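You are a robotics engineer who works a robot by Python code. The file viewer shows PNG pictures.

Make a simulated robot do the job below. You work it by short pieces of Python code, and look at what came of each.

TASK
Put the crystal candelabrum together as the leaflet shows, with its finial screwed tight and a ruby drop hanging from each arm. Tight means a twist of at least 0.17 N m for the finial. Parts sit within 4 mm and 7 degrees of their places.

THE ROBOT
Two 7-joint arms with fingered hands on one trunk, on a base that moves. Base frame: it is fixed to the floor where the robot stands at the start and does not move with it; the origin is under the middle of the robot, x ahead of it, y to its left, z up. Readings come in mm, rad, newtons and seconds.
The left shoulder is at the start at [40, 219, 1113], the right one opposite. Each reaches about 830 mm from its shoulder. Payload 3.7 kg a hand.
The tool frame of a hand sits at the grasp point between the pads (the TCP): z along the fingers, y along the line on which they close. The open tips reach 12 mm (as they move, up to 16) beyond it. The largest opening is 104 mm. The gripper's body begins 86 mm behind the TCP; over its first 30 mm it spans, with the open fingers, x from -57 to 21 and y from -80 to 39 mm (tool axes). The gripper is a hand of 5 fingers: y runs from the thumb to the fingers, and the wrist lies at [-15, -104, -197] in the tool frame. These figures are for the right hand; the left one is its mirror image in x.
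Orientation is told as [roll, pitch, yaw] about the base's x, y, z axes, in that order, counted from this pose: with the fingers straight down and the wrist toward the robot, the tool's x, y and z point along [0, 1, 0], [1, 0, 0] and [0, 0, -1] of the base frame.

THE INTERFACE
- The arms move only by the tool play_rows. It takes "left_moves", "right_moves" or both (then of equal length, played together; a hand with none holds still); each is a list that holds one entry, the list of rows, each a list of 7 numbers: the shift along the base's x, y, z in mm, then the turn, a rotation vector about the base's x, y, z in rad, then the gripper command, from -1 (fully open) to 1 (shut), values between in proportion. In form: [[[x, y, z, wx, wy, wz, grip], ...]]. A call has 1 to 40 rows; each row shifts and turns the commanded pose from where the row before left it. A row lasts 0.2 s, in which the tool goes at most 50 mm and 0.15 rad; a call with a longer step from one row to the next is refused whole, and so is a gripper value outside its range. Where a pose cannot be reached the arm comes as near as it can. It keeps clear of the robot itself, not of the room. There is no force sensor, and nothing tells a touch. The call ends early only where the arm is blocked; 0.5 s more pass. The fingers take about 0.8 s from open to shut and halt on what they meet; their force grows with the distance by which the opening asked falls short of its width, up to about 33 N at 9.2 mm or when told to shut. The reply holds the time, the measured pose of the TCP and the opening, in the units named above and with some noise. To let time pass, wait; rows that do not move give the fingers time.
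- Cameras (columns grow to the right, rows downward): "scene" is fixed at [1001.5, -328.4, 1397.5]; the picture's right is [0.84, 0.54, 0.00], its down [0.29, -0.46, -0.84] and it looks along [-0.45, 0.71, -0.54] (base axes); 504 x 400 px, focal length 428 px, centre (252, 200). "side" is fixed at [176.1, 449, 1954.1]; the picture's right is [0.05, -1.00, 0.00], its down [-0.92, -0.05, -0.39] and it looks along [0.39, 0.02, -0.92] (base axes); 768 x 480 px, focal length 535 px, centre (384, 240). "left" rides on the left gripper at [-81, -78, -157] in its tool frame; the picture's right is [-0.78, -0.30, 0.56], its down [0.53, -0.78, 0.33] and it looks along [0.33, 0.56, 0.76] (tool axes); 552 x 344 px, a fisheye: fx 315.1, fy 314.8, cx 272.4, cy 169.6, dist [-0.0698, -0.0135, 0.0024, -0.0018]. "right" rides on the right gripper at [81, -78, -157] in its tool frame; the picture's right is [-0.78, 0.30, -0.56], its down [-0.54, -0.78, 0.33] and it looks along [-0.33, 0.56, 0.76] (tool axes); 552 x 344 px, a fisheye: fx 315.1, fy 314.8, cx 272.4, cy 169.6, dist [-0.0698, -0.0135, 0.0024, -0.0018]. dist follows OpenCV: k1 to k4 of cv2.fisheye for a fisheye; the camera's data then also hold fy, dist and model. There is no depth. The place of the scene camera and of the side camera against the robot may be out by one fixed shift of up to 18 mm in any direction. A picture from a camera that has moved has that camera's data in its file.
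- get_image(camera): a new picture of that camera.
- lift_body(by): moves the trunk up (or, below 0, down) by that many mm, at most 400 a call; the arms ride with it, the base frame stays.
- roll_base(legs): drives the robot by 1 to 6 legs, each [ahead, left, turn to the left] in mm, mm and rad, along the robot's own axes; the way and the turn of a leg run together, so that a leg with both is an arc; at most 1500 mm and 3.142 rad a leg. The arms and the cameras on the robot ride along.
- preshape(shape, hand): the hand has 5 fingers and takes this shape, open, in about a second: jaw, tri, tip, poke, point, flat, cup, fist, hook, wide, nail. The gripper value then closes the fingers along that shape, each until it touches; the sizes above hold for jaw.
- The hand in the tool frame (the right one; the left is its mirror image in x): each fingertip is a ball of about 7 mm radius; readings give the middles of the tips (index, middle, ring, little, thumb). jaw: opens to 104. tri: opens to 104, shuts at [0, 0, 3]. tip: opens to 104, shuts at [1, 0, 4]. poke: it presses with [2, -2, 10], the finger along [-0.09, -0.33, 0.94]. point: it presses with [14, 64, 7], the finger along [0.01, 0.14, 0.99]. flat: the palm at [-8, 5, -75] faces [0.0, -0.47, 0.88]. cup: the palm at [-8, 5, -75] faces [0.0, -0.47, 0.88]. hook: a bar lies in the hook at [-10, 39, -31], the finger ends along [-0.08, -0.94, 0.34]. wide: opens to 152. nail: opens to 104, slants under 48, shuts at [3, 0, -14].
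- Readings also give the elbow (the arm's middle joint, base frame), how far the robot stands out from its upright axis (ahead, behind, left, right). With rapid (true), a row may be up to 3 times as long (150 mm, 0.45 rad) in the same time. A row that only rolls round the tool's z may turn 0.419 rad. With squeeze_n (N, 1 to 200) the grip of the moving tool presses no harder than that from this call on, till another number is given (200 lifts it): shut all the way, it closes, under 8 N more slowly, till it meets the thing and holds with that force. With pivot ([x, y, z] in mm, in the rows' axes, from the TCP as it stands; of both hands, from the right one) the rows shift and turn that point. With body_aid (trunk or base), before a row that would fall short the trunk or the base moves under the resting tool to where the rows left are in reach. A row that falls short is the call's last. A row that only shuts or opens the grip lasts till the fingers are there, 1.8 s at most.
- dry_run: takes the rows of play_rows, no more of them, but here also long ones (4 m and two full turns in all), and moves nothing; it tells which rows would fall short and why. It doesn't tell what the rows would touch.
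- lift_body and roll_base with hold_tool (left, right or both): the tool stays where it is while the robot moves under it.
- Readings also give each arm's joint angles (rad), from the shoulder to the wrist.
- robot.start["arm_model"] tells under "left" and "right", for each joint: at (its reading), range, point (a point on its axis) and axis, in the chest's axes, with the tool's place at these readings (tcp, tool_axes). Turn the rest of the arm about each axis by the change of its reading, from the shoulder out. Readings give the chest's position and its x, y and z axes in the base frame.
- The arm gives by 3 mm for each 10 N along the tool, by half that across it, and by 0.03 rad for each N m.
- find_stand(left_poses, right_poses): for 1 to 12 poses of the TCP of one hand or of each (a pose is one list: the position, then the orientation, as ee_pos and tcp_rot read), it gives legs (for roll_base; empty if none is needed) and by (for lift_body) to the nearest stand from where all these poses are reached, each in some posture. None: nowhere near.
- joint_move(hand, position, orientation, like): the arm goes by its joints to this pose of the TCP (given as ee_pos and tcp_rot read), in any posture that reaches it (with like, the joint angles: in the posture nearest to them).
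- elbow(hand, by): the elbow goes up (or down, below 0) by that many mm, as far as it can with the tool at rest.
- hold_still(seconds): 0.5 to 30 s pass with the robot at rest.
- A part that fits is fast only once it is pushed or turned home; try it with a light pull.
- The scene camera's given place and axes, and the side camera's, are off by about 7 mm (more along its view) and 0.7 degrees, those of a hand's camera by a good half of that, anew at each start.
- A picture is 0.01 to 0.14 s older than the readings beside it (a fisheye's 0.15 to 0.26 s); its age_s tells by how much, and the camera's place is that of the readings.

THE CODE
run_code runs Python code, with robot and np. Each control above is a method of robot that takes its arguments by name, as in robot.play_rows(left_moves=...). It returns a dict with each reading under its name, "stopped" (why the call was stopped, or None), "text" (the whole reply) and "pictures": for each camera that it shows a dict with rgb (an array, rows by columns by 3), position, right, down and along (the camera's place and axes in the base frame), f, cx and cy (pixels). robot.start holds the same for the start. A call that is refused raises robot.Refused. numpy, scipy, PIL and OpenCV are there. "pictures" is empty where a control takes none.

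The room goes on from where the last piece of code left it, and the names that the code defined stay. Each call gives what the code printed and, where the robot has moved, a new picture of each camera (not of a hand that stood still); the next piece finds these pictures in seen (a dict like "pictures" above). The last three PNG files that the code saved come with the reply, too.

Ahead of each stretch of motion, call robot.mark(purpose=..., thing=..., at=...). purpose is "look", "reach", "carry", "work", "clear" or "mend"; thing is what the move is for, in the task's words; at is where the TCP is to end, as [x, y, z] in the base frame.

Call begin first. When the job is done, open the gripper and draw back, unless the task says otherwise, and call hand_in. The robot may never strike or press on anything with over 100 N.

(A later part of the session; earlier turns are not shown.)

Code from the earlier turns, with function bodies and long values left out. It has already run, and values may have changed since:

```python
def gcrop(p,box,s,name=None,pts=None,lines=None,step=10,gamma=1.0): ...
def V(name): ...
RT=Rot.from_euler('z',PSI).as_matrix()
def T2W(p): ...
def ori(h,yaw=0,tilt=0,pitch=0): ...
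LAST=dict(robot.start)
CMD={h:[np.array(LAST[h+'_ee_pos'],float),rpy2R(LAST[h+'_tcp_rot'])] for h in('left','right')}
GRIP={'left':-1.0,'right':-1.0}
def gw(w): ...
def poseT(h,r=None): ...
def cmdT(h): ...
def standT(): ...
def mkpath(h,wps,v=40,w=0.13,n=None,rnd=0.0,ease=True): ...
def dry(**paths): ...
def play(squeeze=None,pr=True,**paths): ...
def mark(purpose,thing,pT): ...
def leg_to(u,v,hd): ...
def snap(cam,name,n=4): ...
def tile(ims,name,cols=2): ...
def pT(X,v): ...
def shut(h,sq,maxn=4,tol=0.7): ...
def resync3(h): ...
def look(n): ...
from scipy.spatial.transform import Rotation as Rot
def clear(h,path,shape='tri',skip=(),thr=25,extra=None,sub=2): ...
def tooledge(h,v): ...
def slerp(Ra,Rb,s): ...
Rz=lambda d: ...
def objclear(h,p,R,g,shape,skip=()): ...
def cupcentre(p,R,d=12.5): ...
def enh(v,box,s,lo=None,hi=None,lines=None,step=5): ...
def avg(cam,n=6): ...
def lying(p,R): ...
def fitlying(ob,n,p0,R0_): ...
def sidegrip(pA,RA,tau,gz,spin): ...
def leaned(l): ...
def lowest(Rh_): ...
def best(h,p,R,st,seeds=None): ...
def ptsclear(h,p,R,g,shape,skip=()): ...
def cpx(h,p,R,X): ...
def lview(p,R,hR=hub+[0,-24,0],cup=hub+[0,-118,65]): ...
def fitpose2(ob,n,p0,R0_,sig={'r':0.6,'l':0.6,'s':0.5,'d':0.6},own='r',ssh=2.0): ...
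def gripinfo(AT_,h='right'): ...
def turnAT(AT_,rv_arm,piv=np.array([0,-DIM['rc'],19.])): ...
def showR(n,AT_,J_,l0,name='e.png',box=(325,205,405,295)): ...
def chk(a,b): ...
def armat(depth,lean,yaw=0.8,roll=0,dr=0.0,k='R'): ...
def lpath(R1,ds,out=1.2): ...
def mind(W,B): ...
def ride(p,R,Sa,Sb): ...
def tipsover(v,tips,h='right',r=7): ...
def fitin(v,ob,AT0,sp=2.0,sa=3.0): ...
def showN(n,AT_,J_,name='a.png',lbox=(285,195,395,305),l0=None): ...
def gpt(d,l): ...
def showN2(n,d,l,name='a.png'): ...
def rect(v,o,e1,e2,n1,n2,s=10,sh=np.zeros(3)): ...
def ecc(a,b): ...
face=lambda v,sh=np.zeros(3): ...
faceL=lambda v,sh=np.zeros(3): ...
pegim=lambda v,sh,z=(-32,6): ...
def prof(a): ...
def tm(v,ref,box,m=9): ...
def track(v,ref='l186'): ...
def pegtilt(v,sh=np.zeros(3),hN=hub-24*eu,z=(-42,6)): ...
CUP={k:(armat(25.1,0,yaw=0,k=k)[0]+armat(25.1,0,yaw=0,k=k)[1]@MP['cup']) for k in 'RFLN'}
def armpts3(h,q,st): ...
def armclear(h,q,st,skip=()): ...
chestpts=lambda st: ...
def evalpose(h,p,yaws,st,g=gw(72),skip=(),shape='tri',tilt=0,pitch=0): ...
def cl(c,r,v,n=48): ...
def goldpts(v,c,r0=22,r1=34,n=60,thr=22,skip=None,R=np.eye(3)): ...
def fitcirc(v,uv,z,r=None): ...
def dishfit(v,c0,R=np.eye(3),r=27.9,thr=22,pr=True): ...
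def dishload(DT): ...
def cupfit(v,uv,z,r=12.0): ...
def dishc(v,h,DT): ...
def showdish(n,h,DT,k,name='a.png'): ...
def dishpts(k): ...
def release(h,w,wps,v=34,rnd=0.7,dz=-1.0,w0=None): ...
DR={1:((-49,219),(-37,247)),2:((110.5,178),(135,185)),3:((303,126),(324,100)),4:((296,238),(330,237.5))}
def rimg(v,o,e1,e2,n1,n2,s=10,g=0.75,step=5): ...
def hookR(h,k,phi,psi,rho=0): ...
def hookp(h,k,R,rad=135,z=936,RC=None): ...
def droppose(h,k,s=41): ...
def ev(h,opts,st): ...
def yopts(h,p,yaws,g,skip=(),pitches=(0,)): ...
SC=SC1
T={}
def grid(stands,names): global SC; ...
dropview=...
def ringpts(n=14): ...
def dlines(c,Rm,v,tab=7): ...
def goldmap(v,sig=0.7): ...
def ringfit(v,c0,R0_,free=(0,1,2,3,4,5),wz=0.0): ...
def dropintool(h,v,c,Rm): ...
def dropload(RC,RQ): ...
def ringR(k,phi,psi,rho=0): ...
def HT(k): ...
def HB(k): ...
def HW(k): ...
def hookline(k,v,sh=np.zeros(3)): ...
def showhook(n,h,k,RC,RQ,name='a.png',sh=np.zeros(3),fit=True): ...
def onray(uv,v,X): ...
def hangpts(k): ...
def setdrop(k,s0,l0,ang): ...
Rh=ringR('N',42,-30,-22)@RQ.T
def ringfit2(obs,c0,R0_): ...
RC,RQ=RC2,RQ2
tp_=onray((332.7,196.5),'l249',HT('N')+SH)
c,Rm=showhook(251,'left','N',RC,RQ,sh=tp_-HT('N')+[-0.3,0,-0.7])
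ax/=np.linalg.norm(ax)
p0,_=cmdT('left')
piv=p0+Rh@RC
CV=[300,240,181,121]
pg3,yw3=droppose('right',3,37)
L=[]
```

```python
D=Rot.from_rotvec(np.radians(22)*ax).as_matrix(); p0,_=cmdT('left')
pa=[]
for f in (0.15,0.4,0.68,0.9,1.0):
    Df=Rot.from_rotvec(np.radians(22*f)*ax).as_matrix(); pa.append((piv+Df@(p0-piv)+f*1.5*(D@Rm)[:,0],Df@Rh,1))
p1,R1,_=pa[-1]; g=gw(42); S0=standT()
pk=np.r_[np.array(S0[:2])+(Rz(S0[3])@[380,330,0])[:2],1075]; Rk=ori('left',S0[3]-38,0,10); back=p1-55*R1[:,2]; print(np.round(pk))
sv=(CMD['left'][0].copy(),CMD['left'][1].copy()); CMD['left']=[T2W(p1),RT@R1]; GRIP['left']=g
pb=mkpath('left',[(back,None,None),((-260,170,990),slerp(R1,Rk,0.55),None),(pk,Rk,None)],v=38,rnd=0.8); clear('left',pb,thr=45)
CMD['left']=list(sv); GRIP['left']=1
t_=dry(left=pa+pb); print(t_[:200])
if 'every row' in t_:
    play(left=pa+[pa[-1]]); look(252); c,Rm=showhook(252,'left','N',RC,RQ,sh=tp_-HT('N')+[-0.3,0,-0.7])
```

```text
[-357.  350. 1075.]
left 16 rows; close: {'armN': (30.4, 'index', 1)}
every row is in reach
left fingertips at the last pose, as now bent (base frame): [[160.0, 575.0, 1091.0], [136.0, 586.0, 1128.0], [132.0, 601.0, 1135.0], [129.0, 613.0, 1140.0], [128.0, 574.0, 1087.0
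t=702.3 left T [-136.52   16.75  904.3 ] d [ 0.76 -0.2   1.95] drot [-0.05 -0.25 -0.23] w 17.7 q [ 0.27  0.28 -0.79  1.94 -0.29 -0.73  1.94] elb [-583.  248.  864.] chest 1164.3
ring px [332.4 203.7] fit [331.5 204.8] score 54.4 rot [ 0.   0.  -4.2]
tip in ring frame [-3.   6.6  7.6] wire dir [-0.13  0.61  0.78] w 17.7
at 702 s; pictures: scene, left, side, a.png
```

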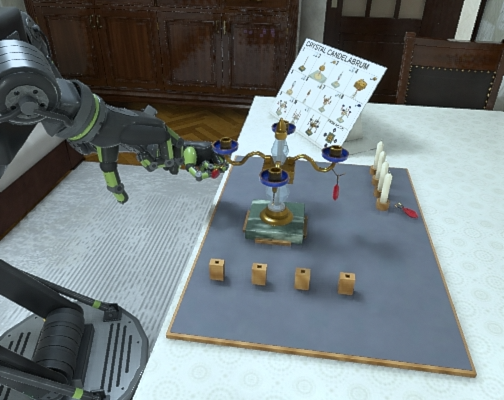

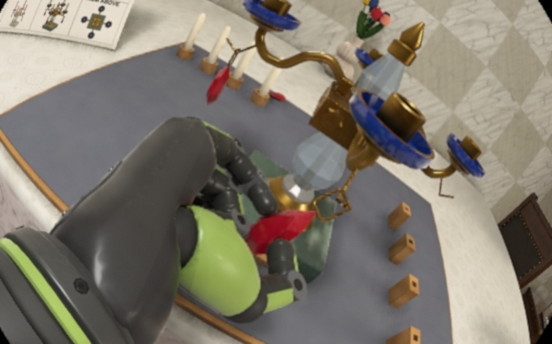

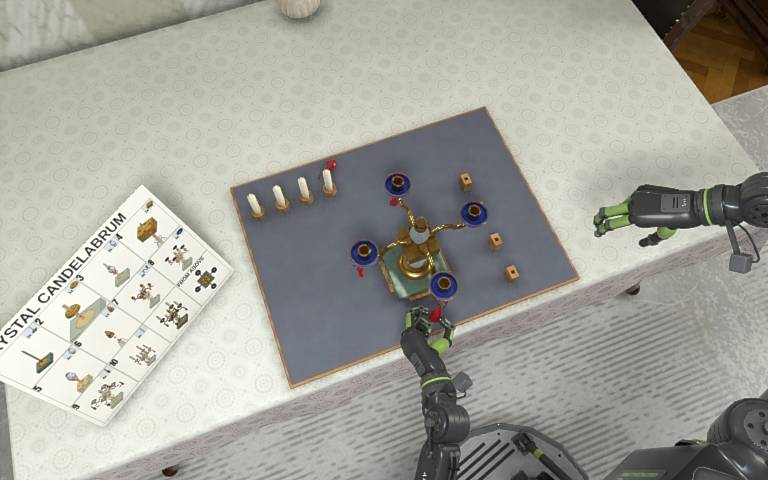

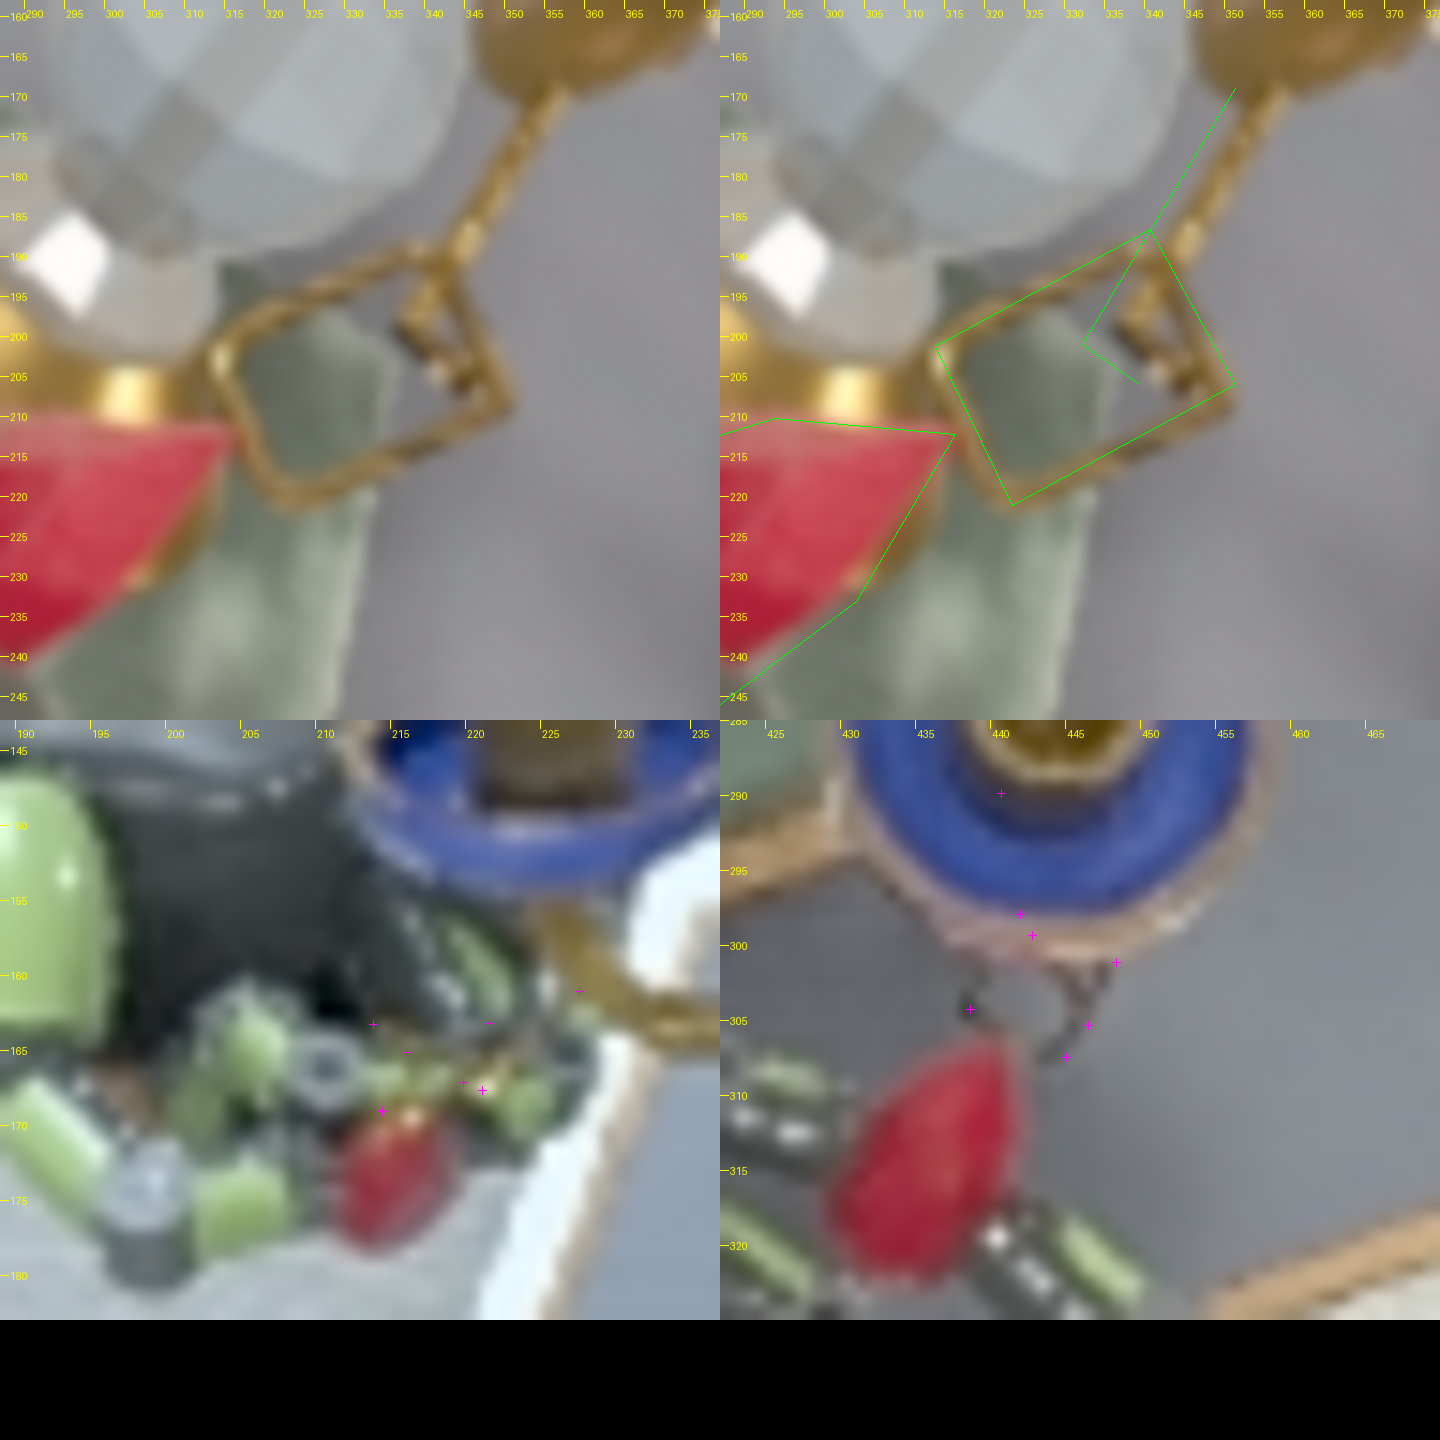

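```python
mark('clear','third ruby drop',pk); play(left=[(p1,R1,g)]+pb); look(253)
ims=[]
for w_ in ('s253','d253','r253'):
    q=np.array(pT(HB('N')-[0,0,25],w_)); s_=30; ims.append(gcrop(V(w_),(int(q[0])-s_,int(q[1])-s_,int(q[0])+s_,int(q[1])+s_),300/s_,gamma=0.7))
tile(ims,'a.png',3)
```

```text
t=707.0 left T [-357.74  351.75 1080.9 ] d [-0.56  1.87  5.9 ] drot [-0.1  -0.11 -0.05] w 43.1 q [ 1.07  1.73 -0.79  2.13  1.98 -0.97 -0.25] elb [-766.  443. 1187.] chest 1164.9
at 707 s; pictures: scene, right, left, side, a.png
```

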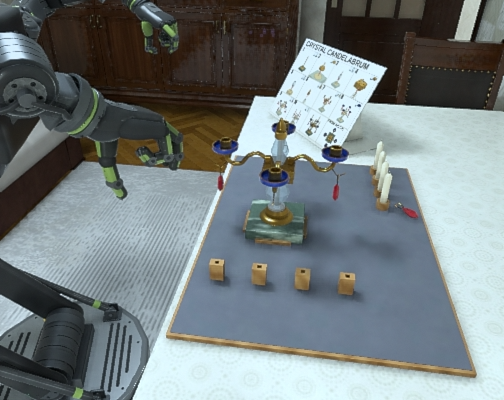

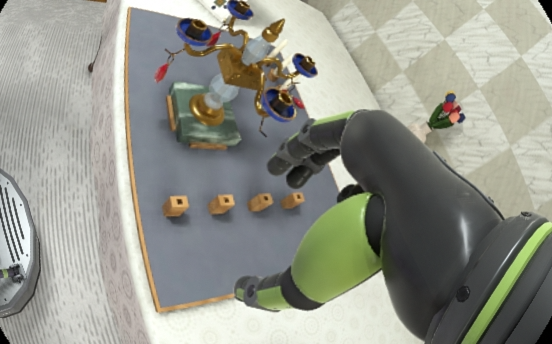

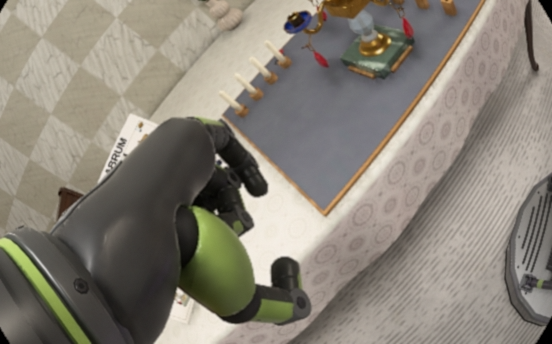

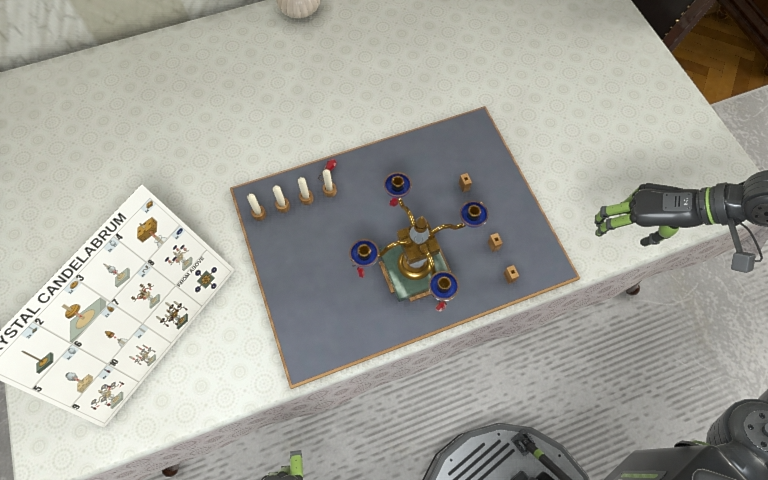

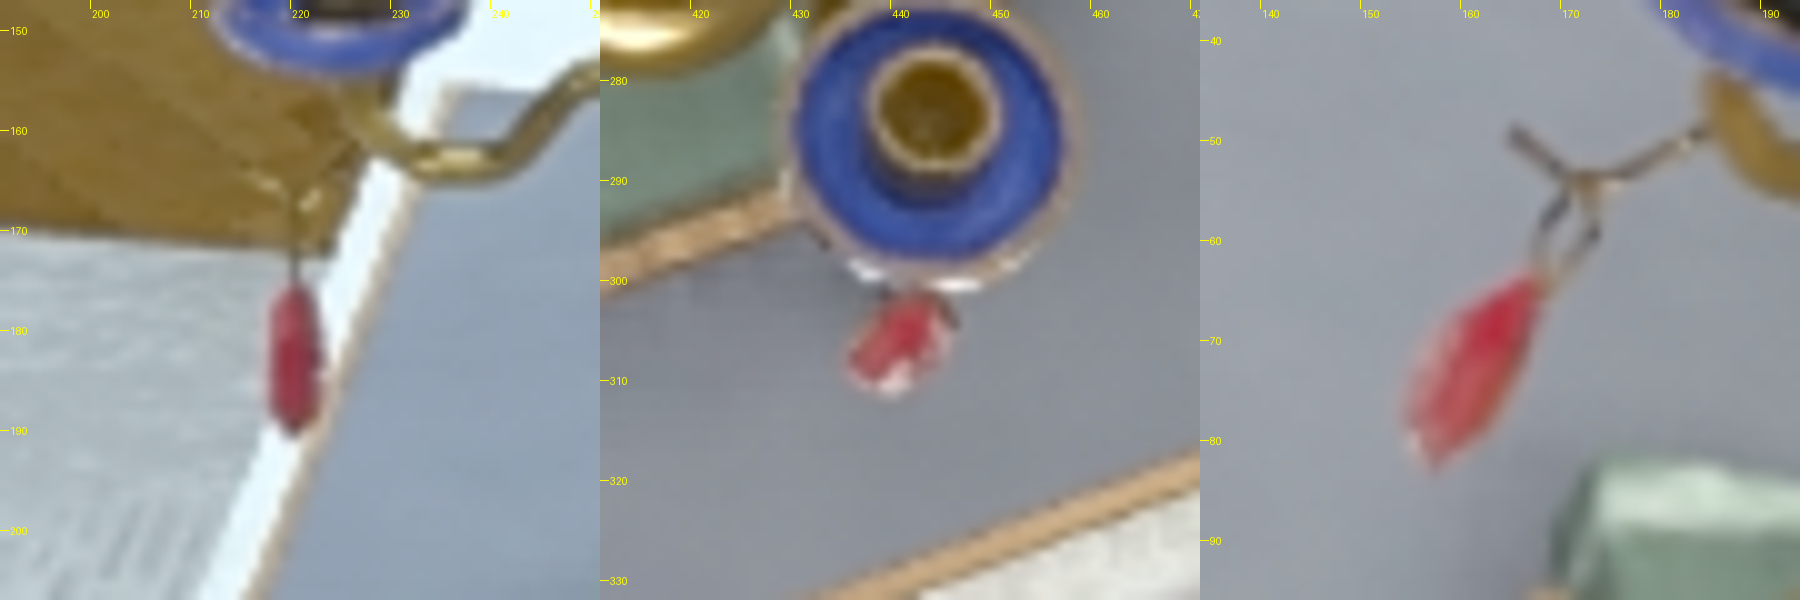

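```python
SC['dropN']=hangpts('N')
def boxl(S,v,hs=(115,130,200),c=(0,0,0)):
    C=[np.array(S[:3])+Rz(S[3])@(np.array(c)+np.array(hs)*[a,b,d]) for a in (-1,1) for b in (-1,1) for d in (-1,1)]
    return [np.array(pT(np.array([C[i],C[j]]),v)) for i in range(8) for j in range(i+1,8) if bin(i^j).count('1')==1]
SBx=(-347.8,185.8,1158.4,-21.4)
tile([gcrop(V('s213'),(0,0,300,300),3,lines=boxl(SBx,'s213'),step=20),gcrop(V('d213'),(230,230,600,480),2.5,lines=boxl(SBx,'d213'),step=20)],'a.png',2)
```

```text
at 707 s; pictures: a.png
```

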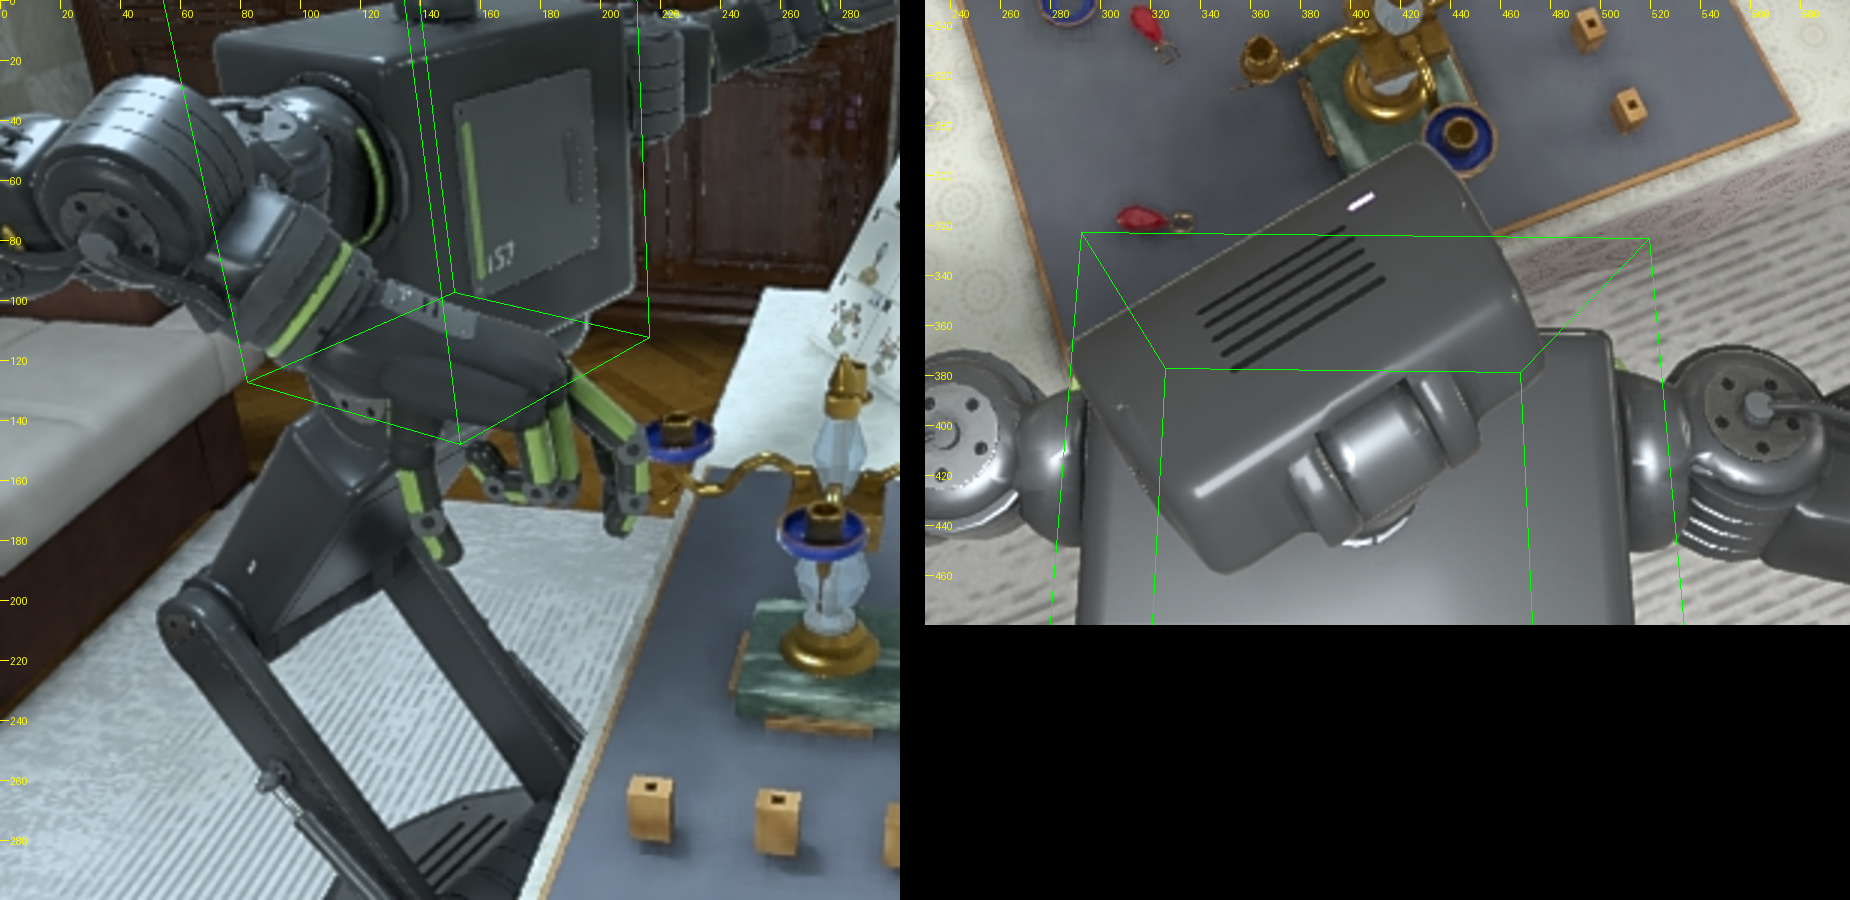

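```python
SE=(-338,-65,1164,39); S0=standT()
for f in np.linspace(0,1,6):
    S=tuple(np.array(S0)*(1-f)+np.array(SE)*f)
    pl,Rl_=ride(*poseT('left'),S0,S); pr_,Rr_=ride(*poseT('right'),S0,S)
    print(np.round(S),np.round(pl),objclear('left',pl,Rl_,gw(42),'tri'),np.round(pr_),objclear('right',pr_,Rr_,gw(70),'tri'),armclear('right',np.array(LAST['right_joint angles']),S)[0])
mark('reach','fourth ruby drop',pg3-[0,0,19])
r=robot.roll_base(legs=[leg_to(SE[0],SE[1],SE[3])]); print(r['stopped']); LAST.update(r); resync3('left'); resync3('right')
r=robot.preshape(shape='nail',hand='right'); LAST.update(r); GRIP['right']=-1
print(np.round(standT(),1),np.round(cmdT('right')[0],1),np.round(poseT('right')[0],1),LAST['right_joint angles']); look(254)
tile([dropview(3,v,794.5) for v in ('r254','l226','l227','r206')],'a.png',2)
```

```text
[-628.  -73. 1165.   17.] [-358.  352. 1081.] (1000000000.0,) [-168. -315. 1088.] (209.1, 'middle', 'dishR') (355, 'dishR')
[-570.  -72. 1165.   21.] [-334.  373. 1081.] (1000000000.0,) [ -93. -277. 1088.] (147.8, 'index', 'dishR') (298, 'dishR')
[-512.  -70. 1165.   26.] [-311.  392. 1081.] (1000000000.0,) [ -20. -237. 1088.] (105.8, 'index', 'armR') (254, 'dishR')
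[-454.  -68. 1164.   30.] [-290.  408. 1081.] (1000000000.0,) [  49. -197. 1088.] (97.8, 'index', 'armR') (227, 'armR')
[-396.  -67. 1164.   35.] [-269.  421. 1081.] (1000000000.0,) [ 116. -156. 1088.] (127.3, 'thumb', 'dishR') (222, 'armR')
[-338.  -65. 1164.   39.] [-250.  431. 1081.] (1000000000.0,) [ 179. -114. 1088.] (114.8, 'index', 'armF') (176, 'dishR')
None
[-334.5  -62.6 1166.3   39.2] [ 182.1 -108.  1095.1] [ 182.3 -108.7 1094.8] [1.286, 1.759, -0.955, 2.056, 2.053, -1.063, -0.36]
at 710 s; pictures: scene, right, left, side, a.png
```

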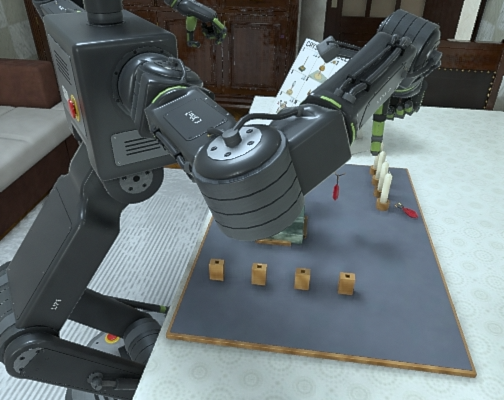

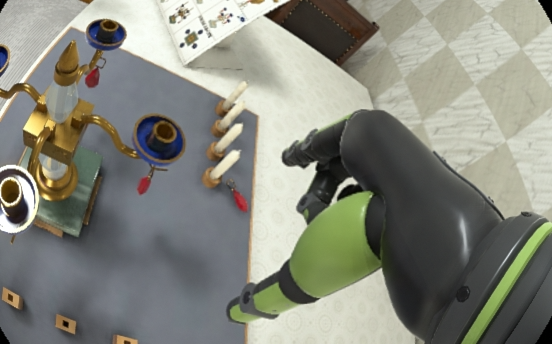

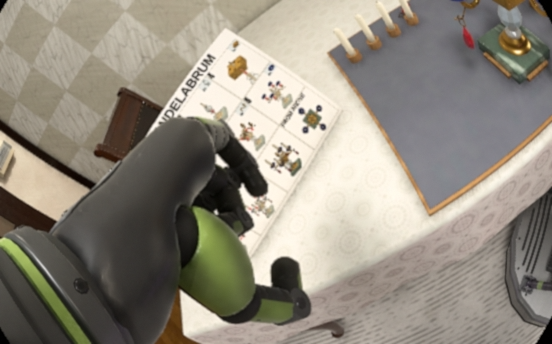

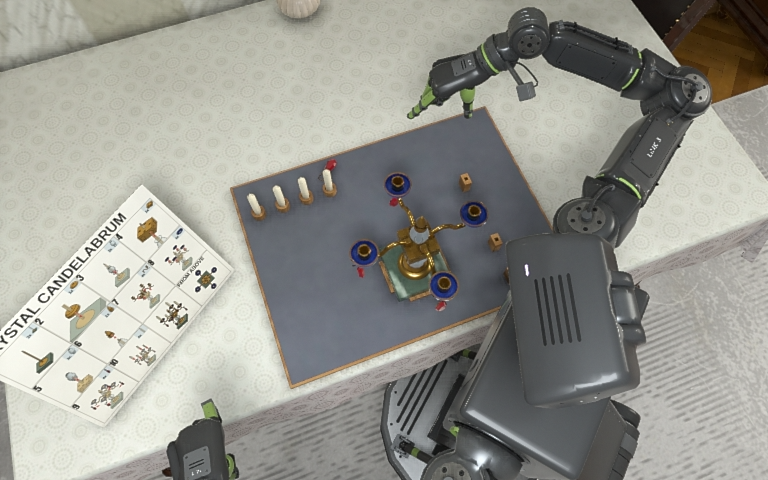

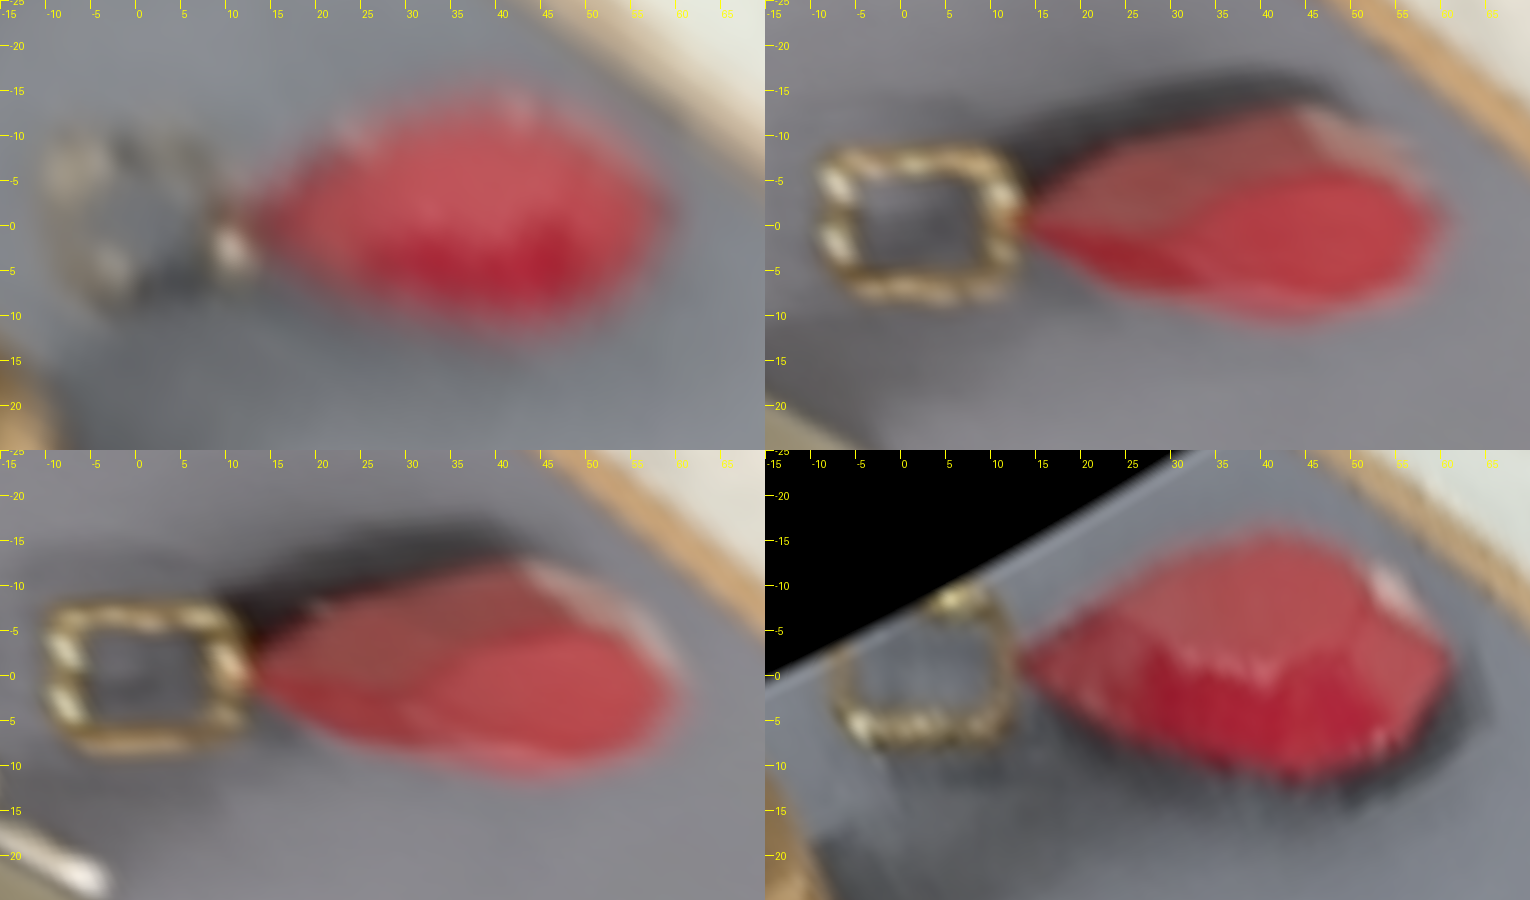

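```python
setdrop(3,2.0,-0.5,-0.8); pg3,yw3=droppose('right',3,37.3); print(pg3,yw3)
Rd=ori('right',yw3,4,3.2); pre=np.r_[pg3[:2],826]
pb=mkpath('right',[((315,50,960),Rd,gw(35)),(pre+[2,-3,50],Rd,gw(35)),(pre,Rd,gw(35))],v=36,rnd=1.0); clear('right',pb,thr=45); t_=dry(right=pb+[(pre-[0,0,46],Rd,gw(35))]); print(t_[:100])
q=LAST['right_joint angles']
for p_,R_,_ in pb[::3]+[pb[-1],(pre-[0,0,43],Rd,0)]:
    sc,q=best('right',p_,R_,standT(),seeds=[q])[0]; print(np.round(p_),sc,q,armclear('right',q,standT()))
```

```text
[328.49  96.07 802.  ] 39.7275435927923
right 13 rows; close: {'mat': (26.1, 'thumb', 13), 'candle3': (40.5, 'thumb', 13)}
every row is in reach
right fingertips at the last pose, as now bent (base frame): [[903.0, 683.0, 7
[ 187. -102. 1090.] 0.46 [ 1.27  1.73 -0.92  2.05  2.01 -1.07 -0.3 ] ((174, 'dishR'), [14.0, -472.0, 1180.0])
[ 240.  -39. 1036.] 0.53 [ 1.11  1.46 -0.87  1.98  1.55 -1.04  0.15] ((165, 'dishR'), [74.0, -420.0, 1147.0])
[296.  28. 977.] 0.74 [ 1.1   1.14 -0.95  1.77  1.15 -1.12  0.5 ] ((131, 'dishF'), [120.0, -341.0, 1101.0])
[326.  81. 894.] 0.97 [ 1.02  0.91 -1.    1.53  0.93 -1.04  0.59] ((89, 'dishF'), [130.0, -279.0, 1058.0])
[328.  96. 826.] 1.09 [ 0.91  0.81 -0.98  1.4   0.83 -0.92  0.57] ((53, 'dishF'), [121.0, -258.0, 1025.0])
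[328.  96. 826.] 1.07 [ 0.88  0.8  -0.94  1.4   0.82 -0.94  0.55] ((51, 'dishF'), [118.0, -258.0, 1019.0])
[328.  96. 783.] 1.15 [ 0.81  0.75 -0.91  1.32  0.77 -0.86  0.52] ((45, 'dishF'), [109.0, -251.0, 999.0])
at 710 s; pictures: scene, side
```

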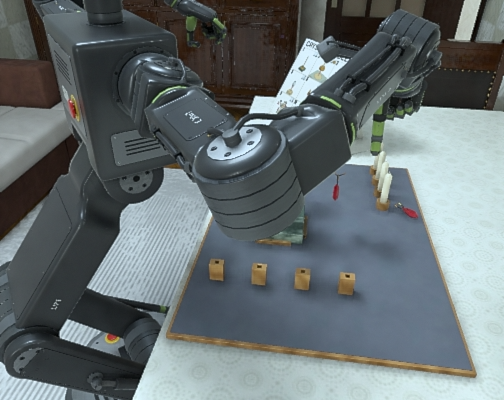

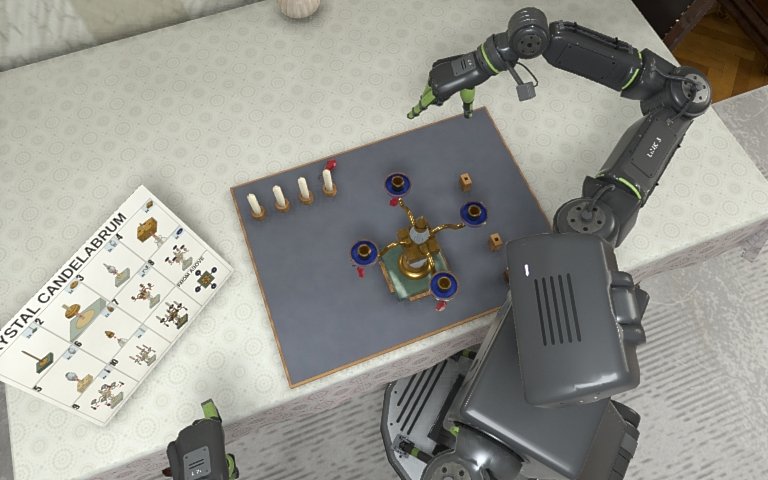

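```python
play(right=pb+[pb[-1]]); look(255); print(LAST['right_fingertips'],np.round(tooledge('right','r255')[0],2),armclear('right',np.array(LAST['right_joint angles']),standT()))
dropview(3,'r255',794.5,s=12).save('a.png')
```

```text
t=714.4 right T [327.86  96.58 825.8 ] d [-0.62  0.51 -0.2 ] drot [-0.15 -0.07  0.01] w 35.6 q [ 1.02  0.86 -1.19  1.4   0.88 -0.83  0.66] elb [ 129. -262. 1047.] chest 1165.4
[[2.9, 25.4, -13.9], [-8.9, -4.7, -47.6], [-24.4, -6.6, -55.2], [-35.5, -8.8, -61.8], [0.7, -25.2, -15.2]] [327.59  95.7  826.69] ((54, 'dishF'), [131.0, -262.0, 1047.0])
at 714 s; pictures: scene, right, left, side, a.png
```

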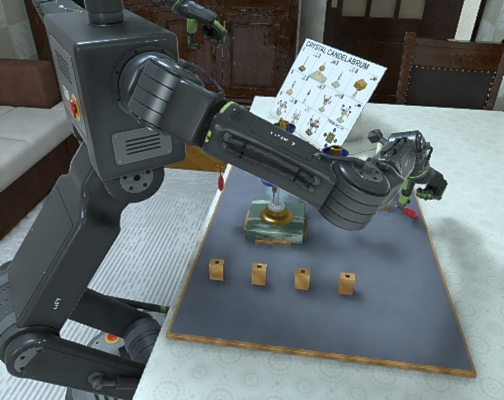

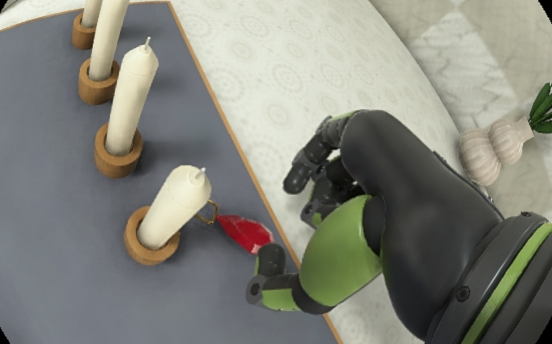

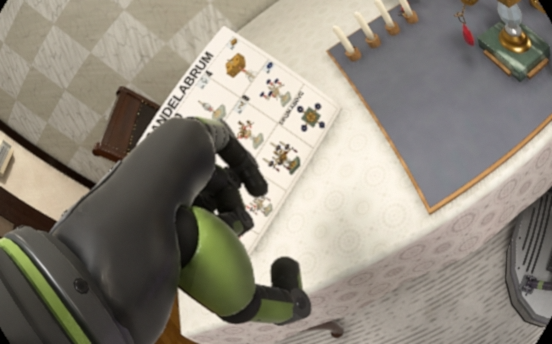

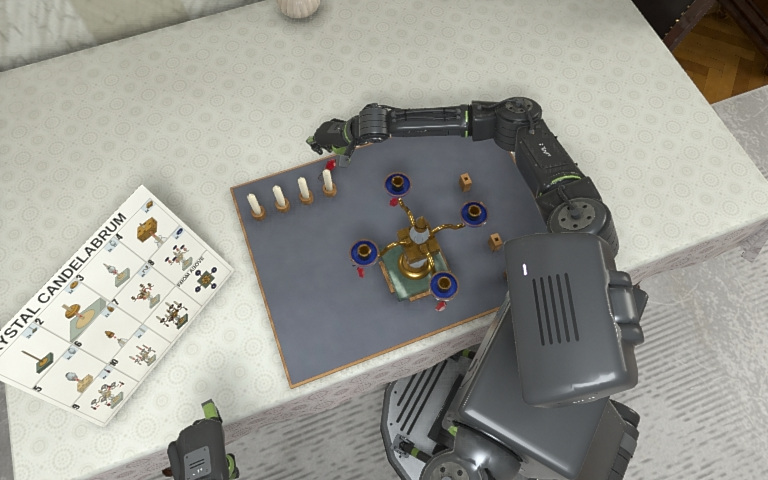

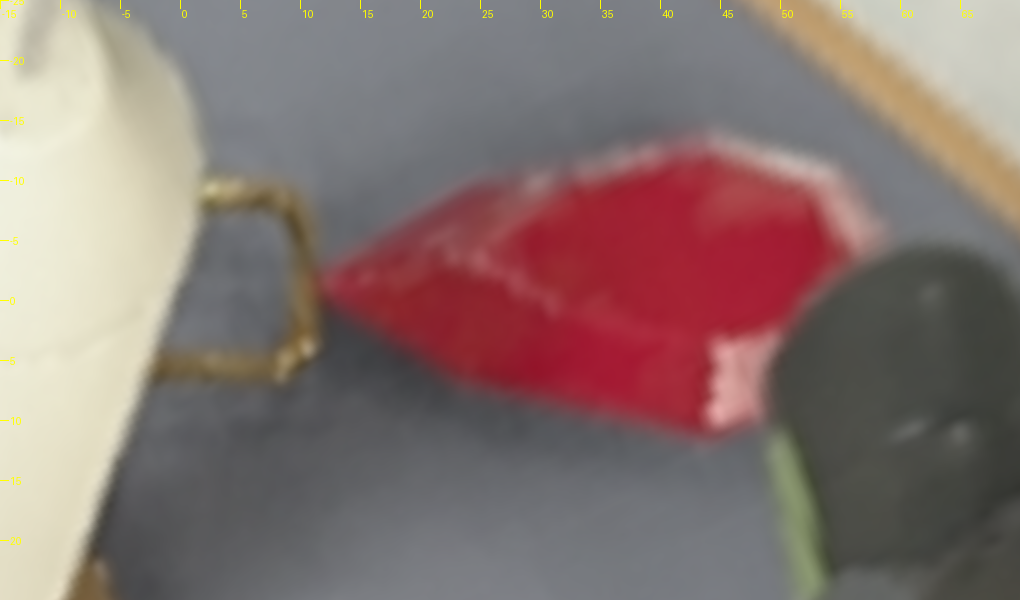

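```python
setdrop(3,1.2,-1.3,0); a3=np.array(DR[3][1],float)-DR[3][0]; a3=np.r_[a3/np.linalg.norm(a3),0]
P=np.r_[DR[3][0],795]+37.3*a3
off=cmdT('right')[0]-(tooledge('right','r255')[0]*0.8+poseT('right')[0]*0.2); print(off)
tg=P-Rd@np.array([2.0,1.6,-15])+[off[0],off[1],0]; tg[2]=780.3; print(tg)
pb=mkpath('right',[(tg+[0,0,10],Rd,gw(35))],v=16)[:-1]+[(tg+[0,0,7],Rd,gw(35)),(tg+[0,0,3],Rd,gw(35)),(tg,Rd,gw(35))]
play(right=pb); print(LAST['right_fingertips']); look(256)
tp,tR=tooledge('right','r256'); Rm0=np.c_[a3,np.cross([0,0,1],a3),[0,0,1]]; print(np.round(tp,1))
tile([gcrop(V('r256'),(190,150,330,290),6,gamma=0.7),dropview(3,'r256',794.5)],'a.png',2)
```

```text
[ 0.84  0.2  -0.51]
[331.12  94.96 780.3 ]
t=716.3 right T [333.71  93.25 786.6 ] d [ 2.58 -1.71  6.3 ] drot [-0.15 -0.07  0.01] w 35.5 q [ 0.96  0.81 -1.19  1.31  0.86 -0.74  0.64] elb [ 123. -255. 1032.] chest 1165.4
[[2.9, 25.4, -13.9], [-8.9, -4.7, -47.6], [-24.4, -6.6, -55.2], [-35.5, -8.8, -61.8], [1.5, -26.1, -15.3]]
[332.4  94.6 786.9]
at 716 s; pictures: scene, right, left, side, a.png
```

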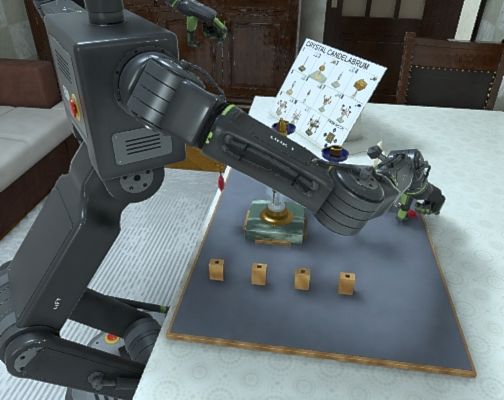

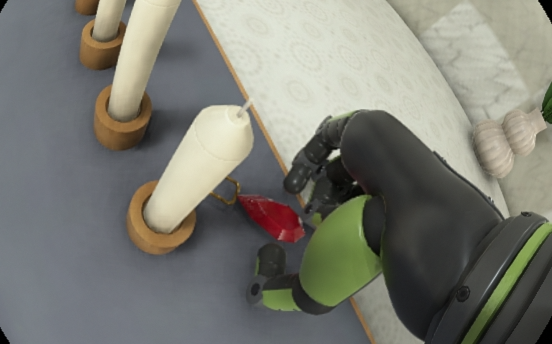

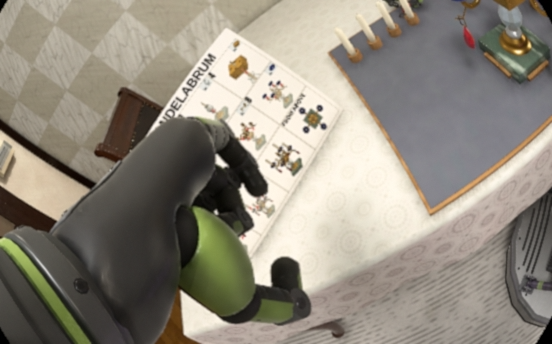

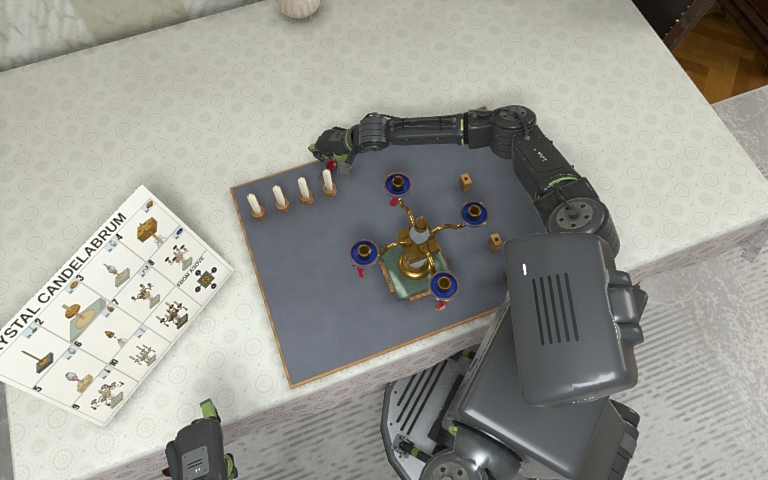

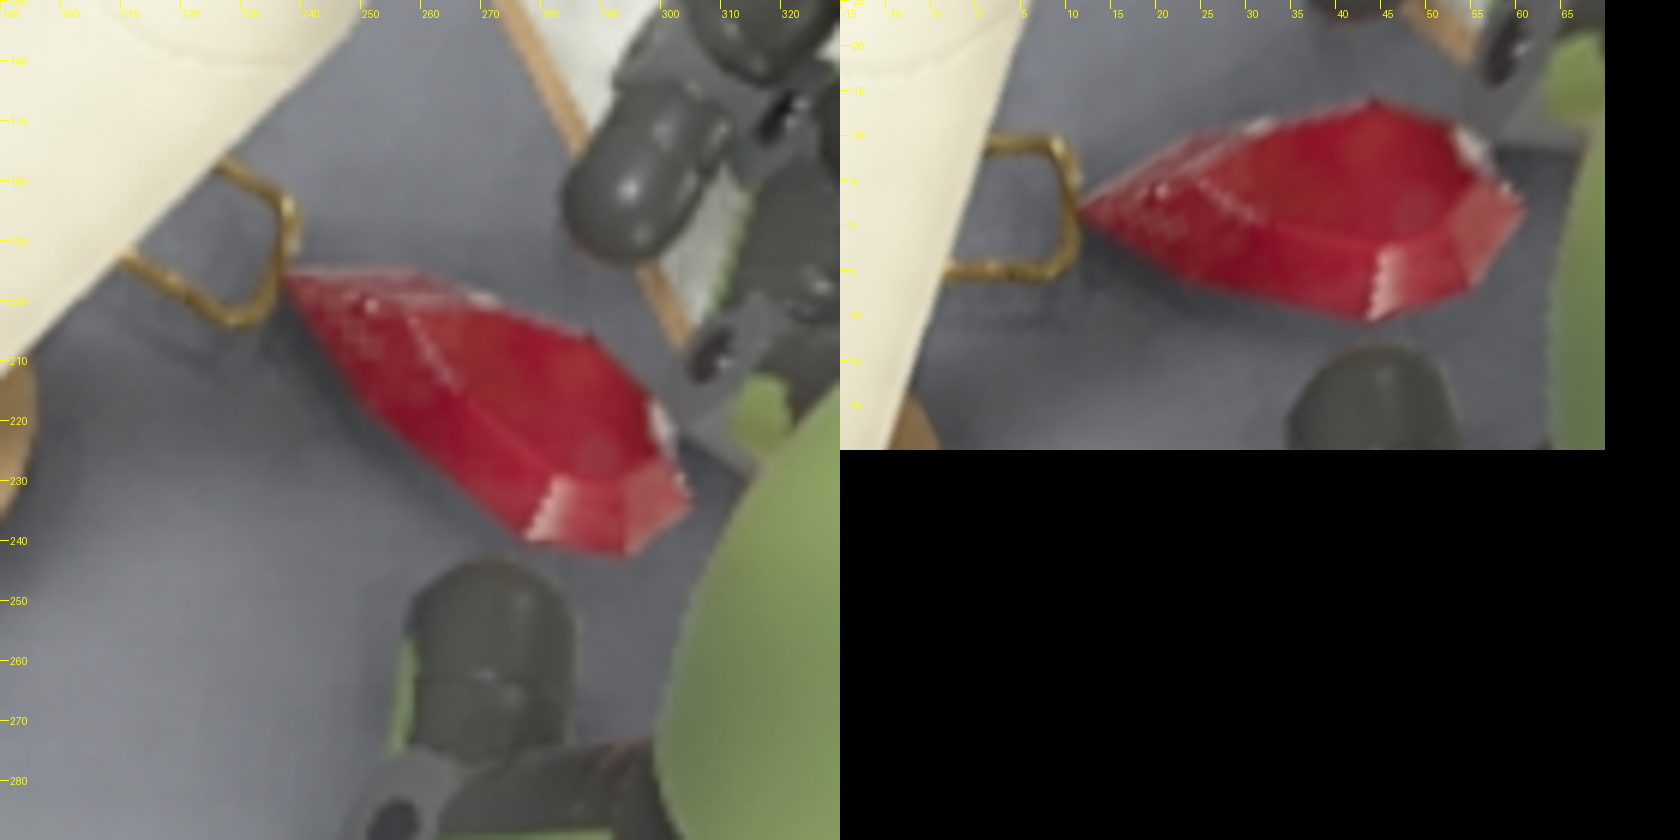

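```python
p0,_=cmdT('right'); p1=p0-2.5*a3+[0,0,0]; p1[2]=785.8; p2=p1.copy(); p2[2]=783.2
play(right=[(p1,Rd,gw(35)),(p2,Rd,gw(35))]); shut('right',5,maxn=3,tol=1.2); snap('right','r257')
mark('carry','fourth ruby drop',(10,-165,915))
p0,_=cmdT('right'); pb=mkpath('right',[(p0+[0,0,24],Rd,1)],v=8); play(right=pb+[pb[-1]]); look(258); print(LAST['right_fingertips'])
ims=[gcrop(V(v),(190,150,330,290),5,gamma=0.7) for v in ('r257','r258')]
q=np.array(pT(pg3+[-10,10,10],'s258')); ims.append(gcrop(V('s258'),(int(q[0])-30,int(q[1])-25,int(q[0])+30,int(q[1])+25),11,gamma=0.7))
tile(ims,'a.png',2)
```

```text
t=717.2 right T [330.76  96.91 784.2 ] d [1.24 0.02 1.  ] drot [-0.02  0.04 -0.1 ] w 35.8 q [ 0.96  0.81 -1.19  1.3   0.85 -0.74  0.64] elb [ 122. -253. 1029.] chest 1165.4
widths [16.6, 16.1] [[3.0, 13.7, -13.6], [-9.7, -3.5, -57.1], [-25.0, -5.1, -64.2], [-36.1, -6.8, -69.4], [2.6, -16.7, -15.3]]
t=719.6 right T [331.18  96.38 786.9 ] d [ 1.66 -0.5   3.7 ] drot [ 0.08 -0.17 -0.1 ] w 16.1 q [ 0.96  0.81 -1.19  1.3   0.85 -0.74  0.64] elb [ 125. -251. 1032.] chest 1165.5
t=720.8 right T [328.65  97.1  807.9 ] d [-0.87  0.22  0.7 ] drot [-0.11 -0.03 -0.1 ] w 15.2 q [ 0.98  0.83 -1.18  1.35  0.86 -0.79  0.64] elb [ 125. -256. 1039.] chest 1165.4
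[[3.4, 13.0, -14.2], [-9.7, -3.5, -57.1], [-25.0, -5.1, -64.2], [-36.1, -6.8, -69.4], [3.6, -17.1, -15.1]]
at 721 s; pictures: scene, right, left, side, a.png
```

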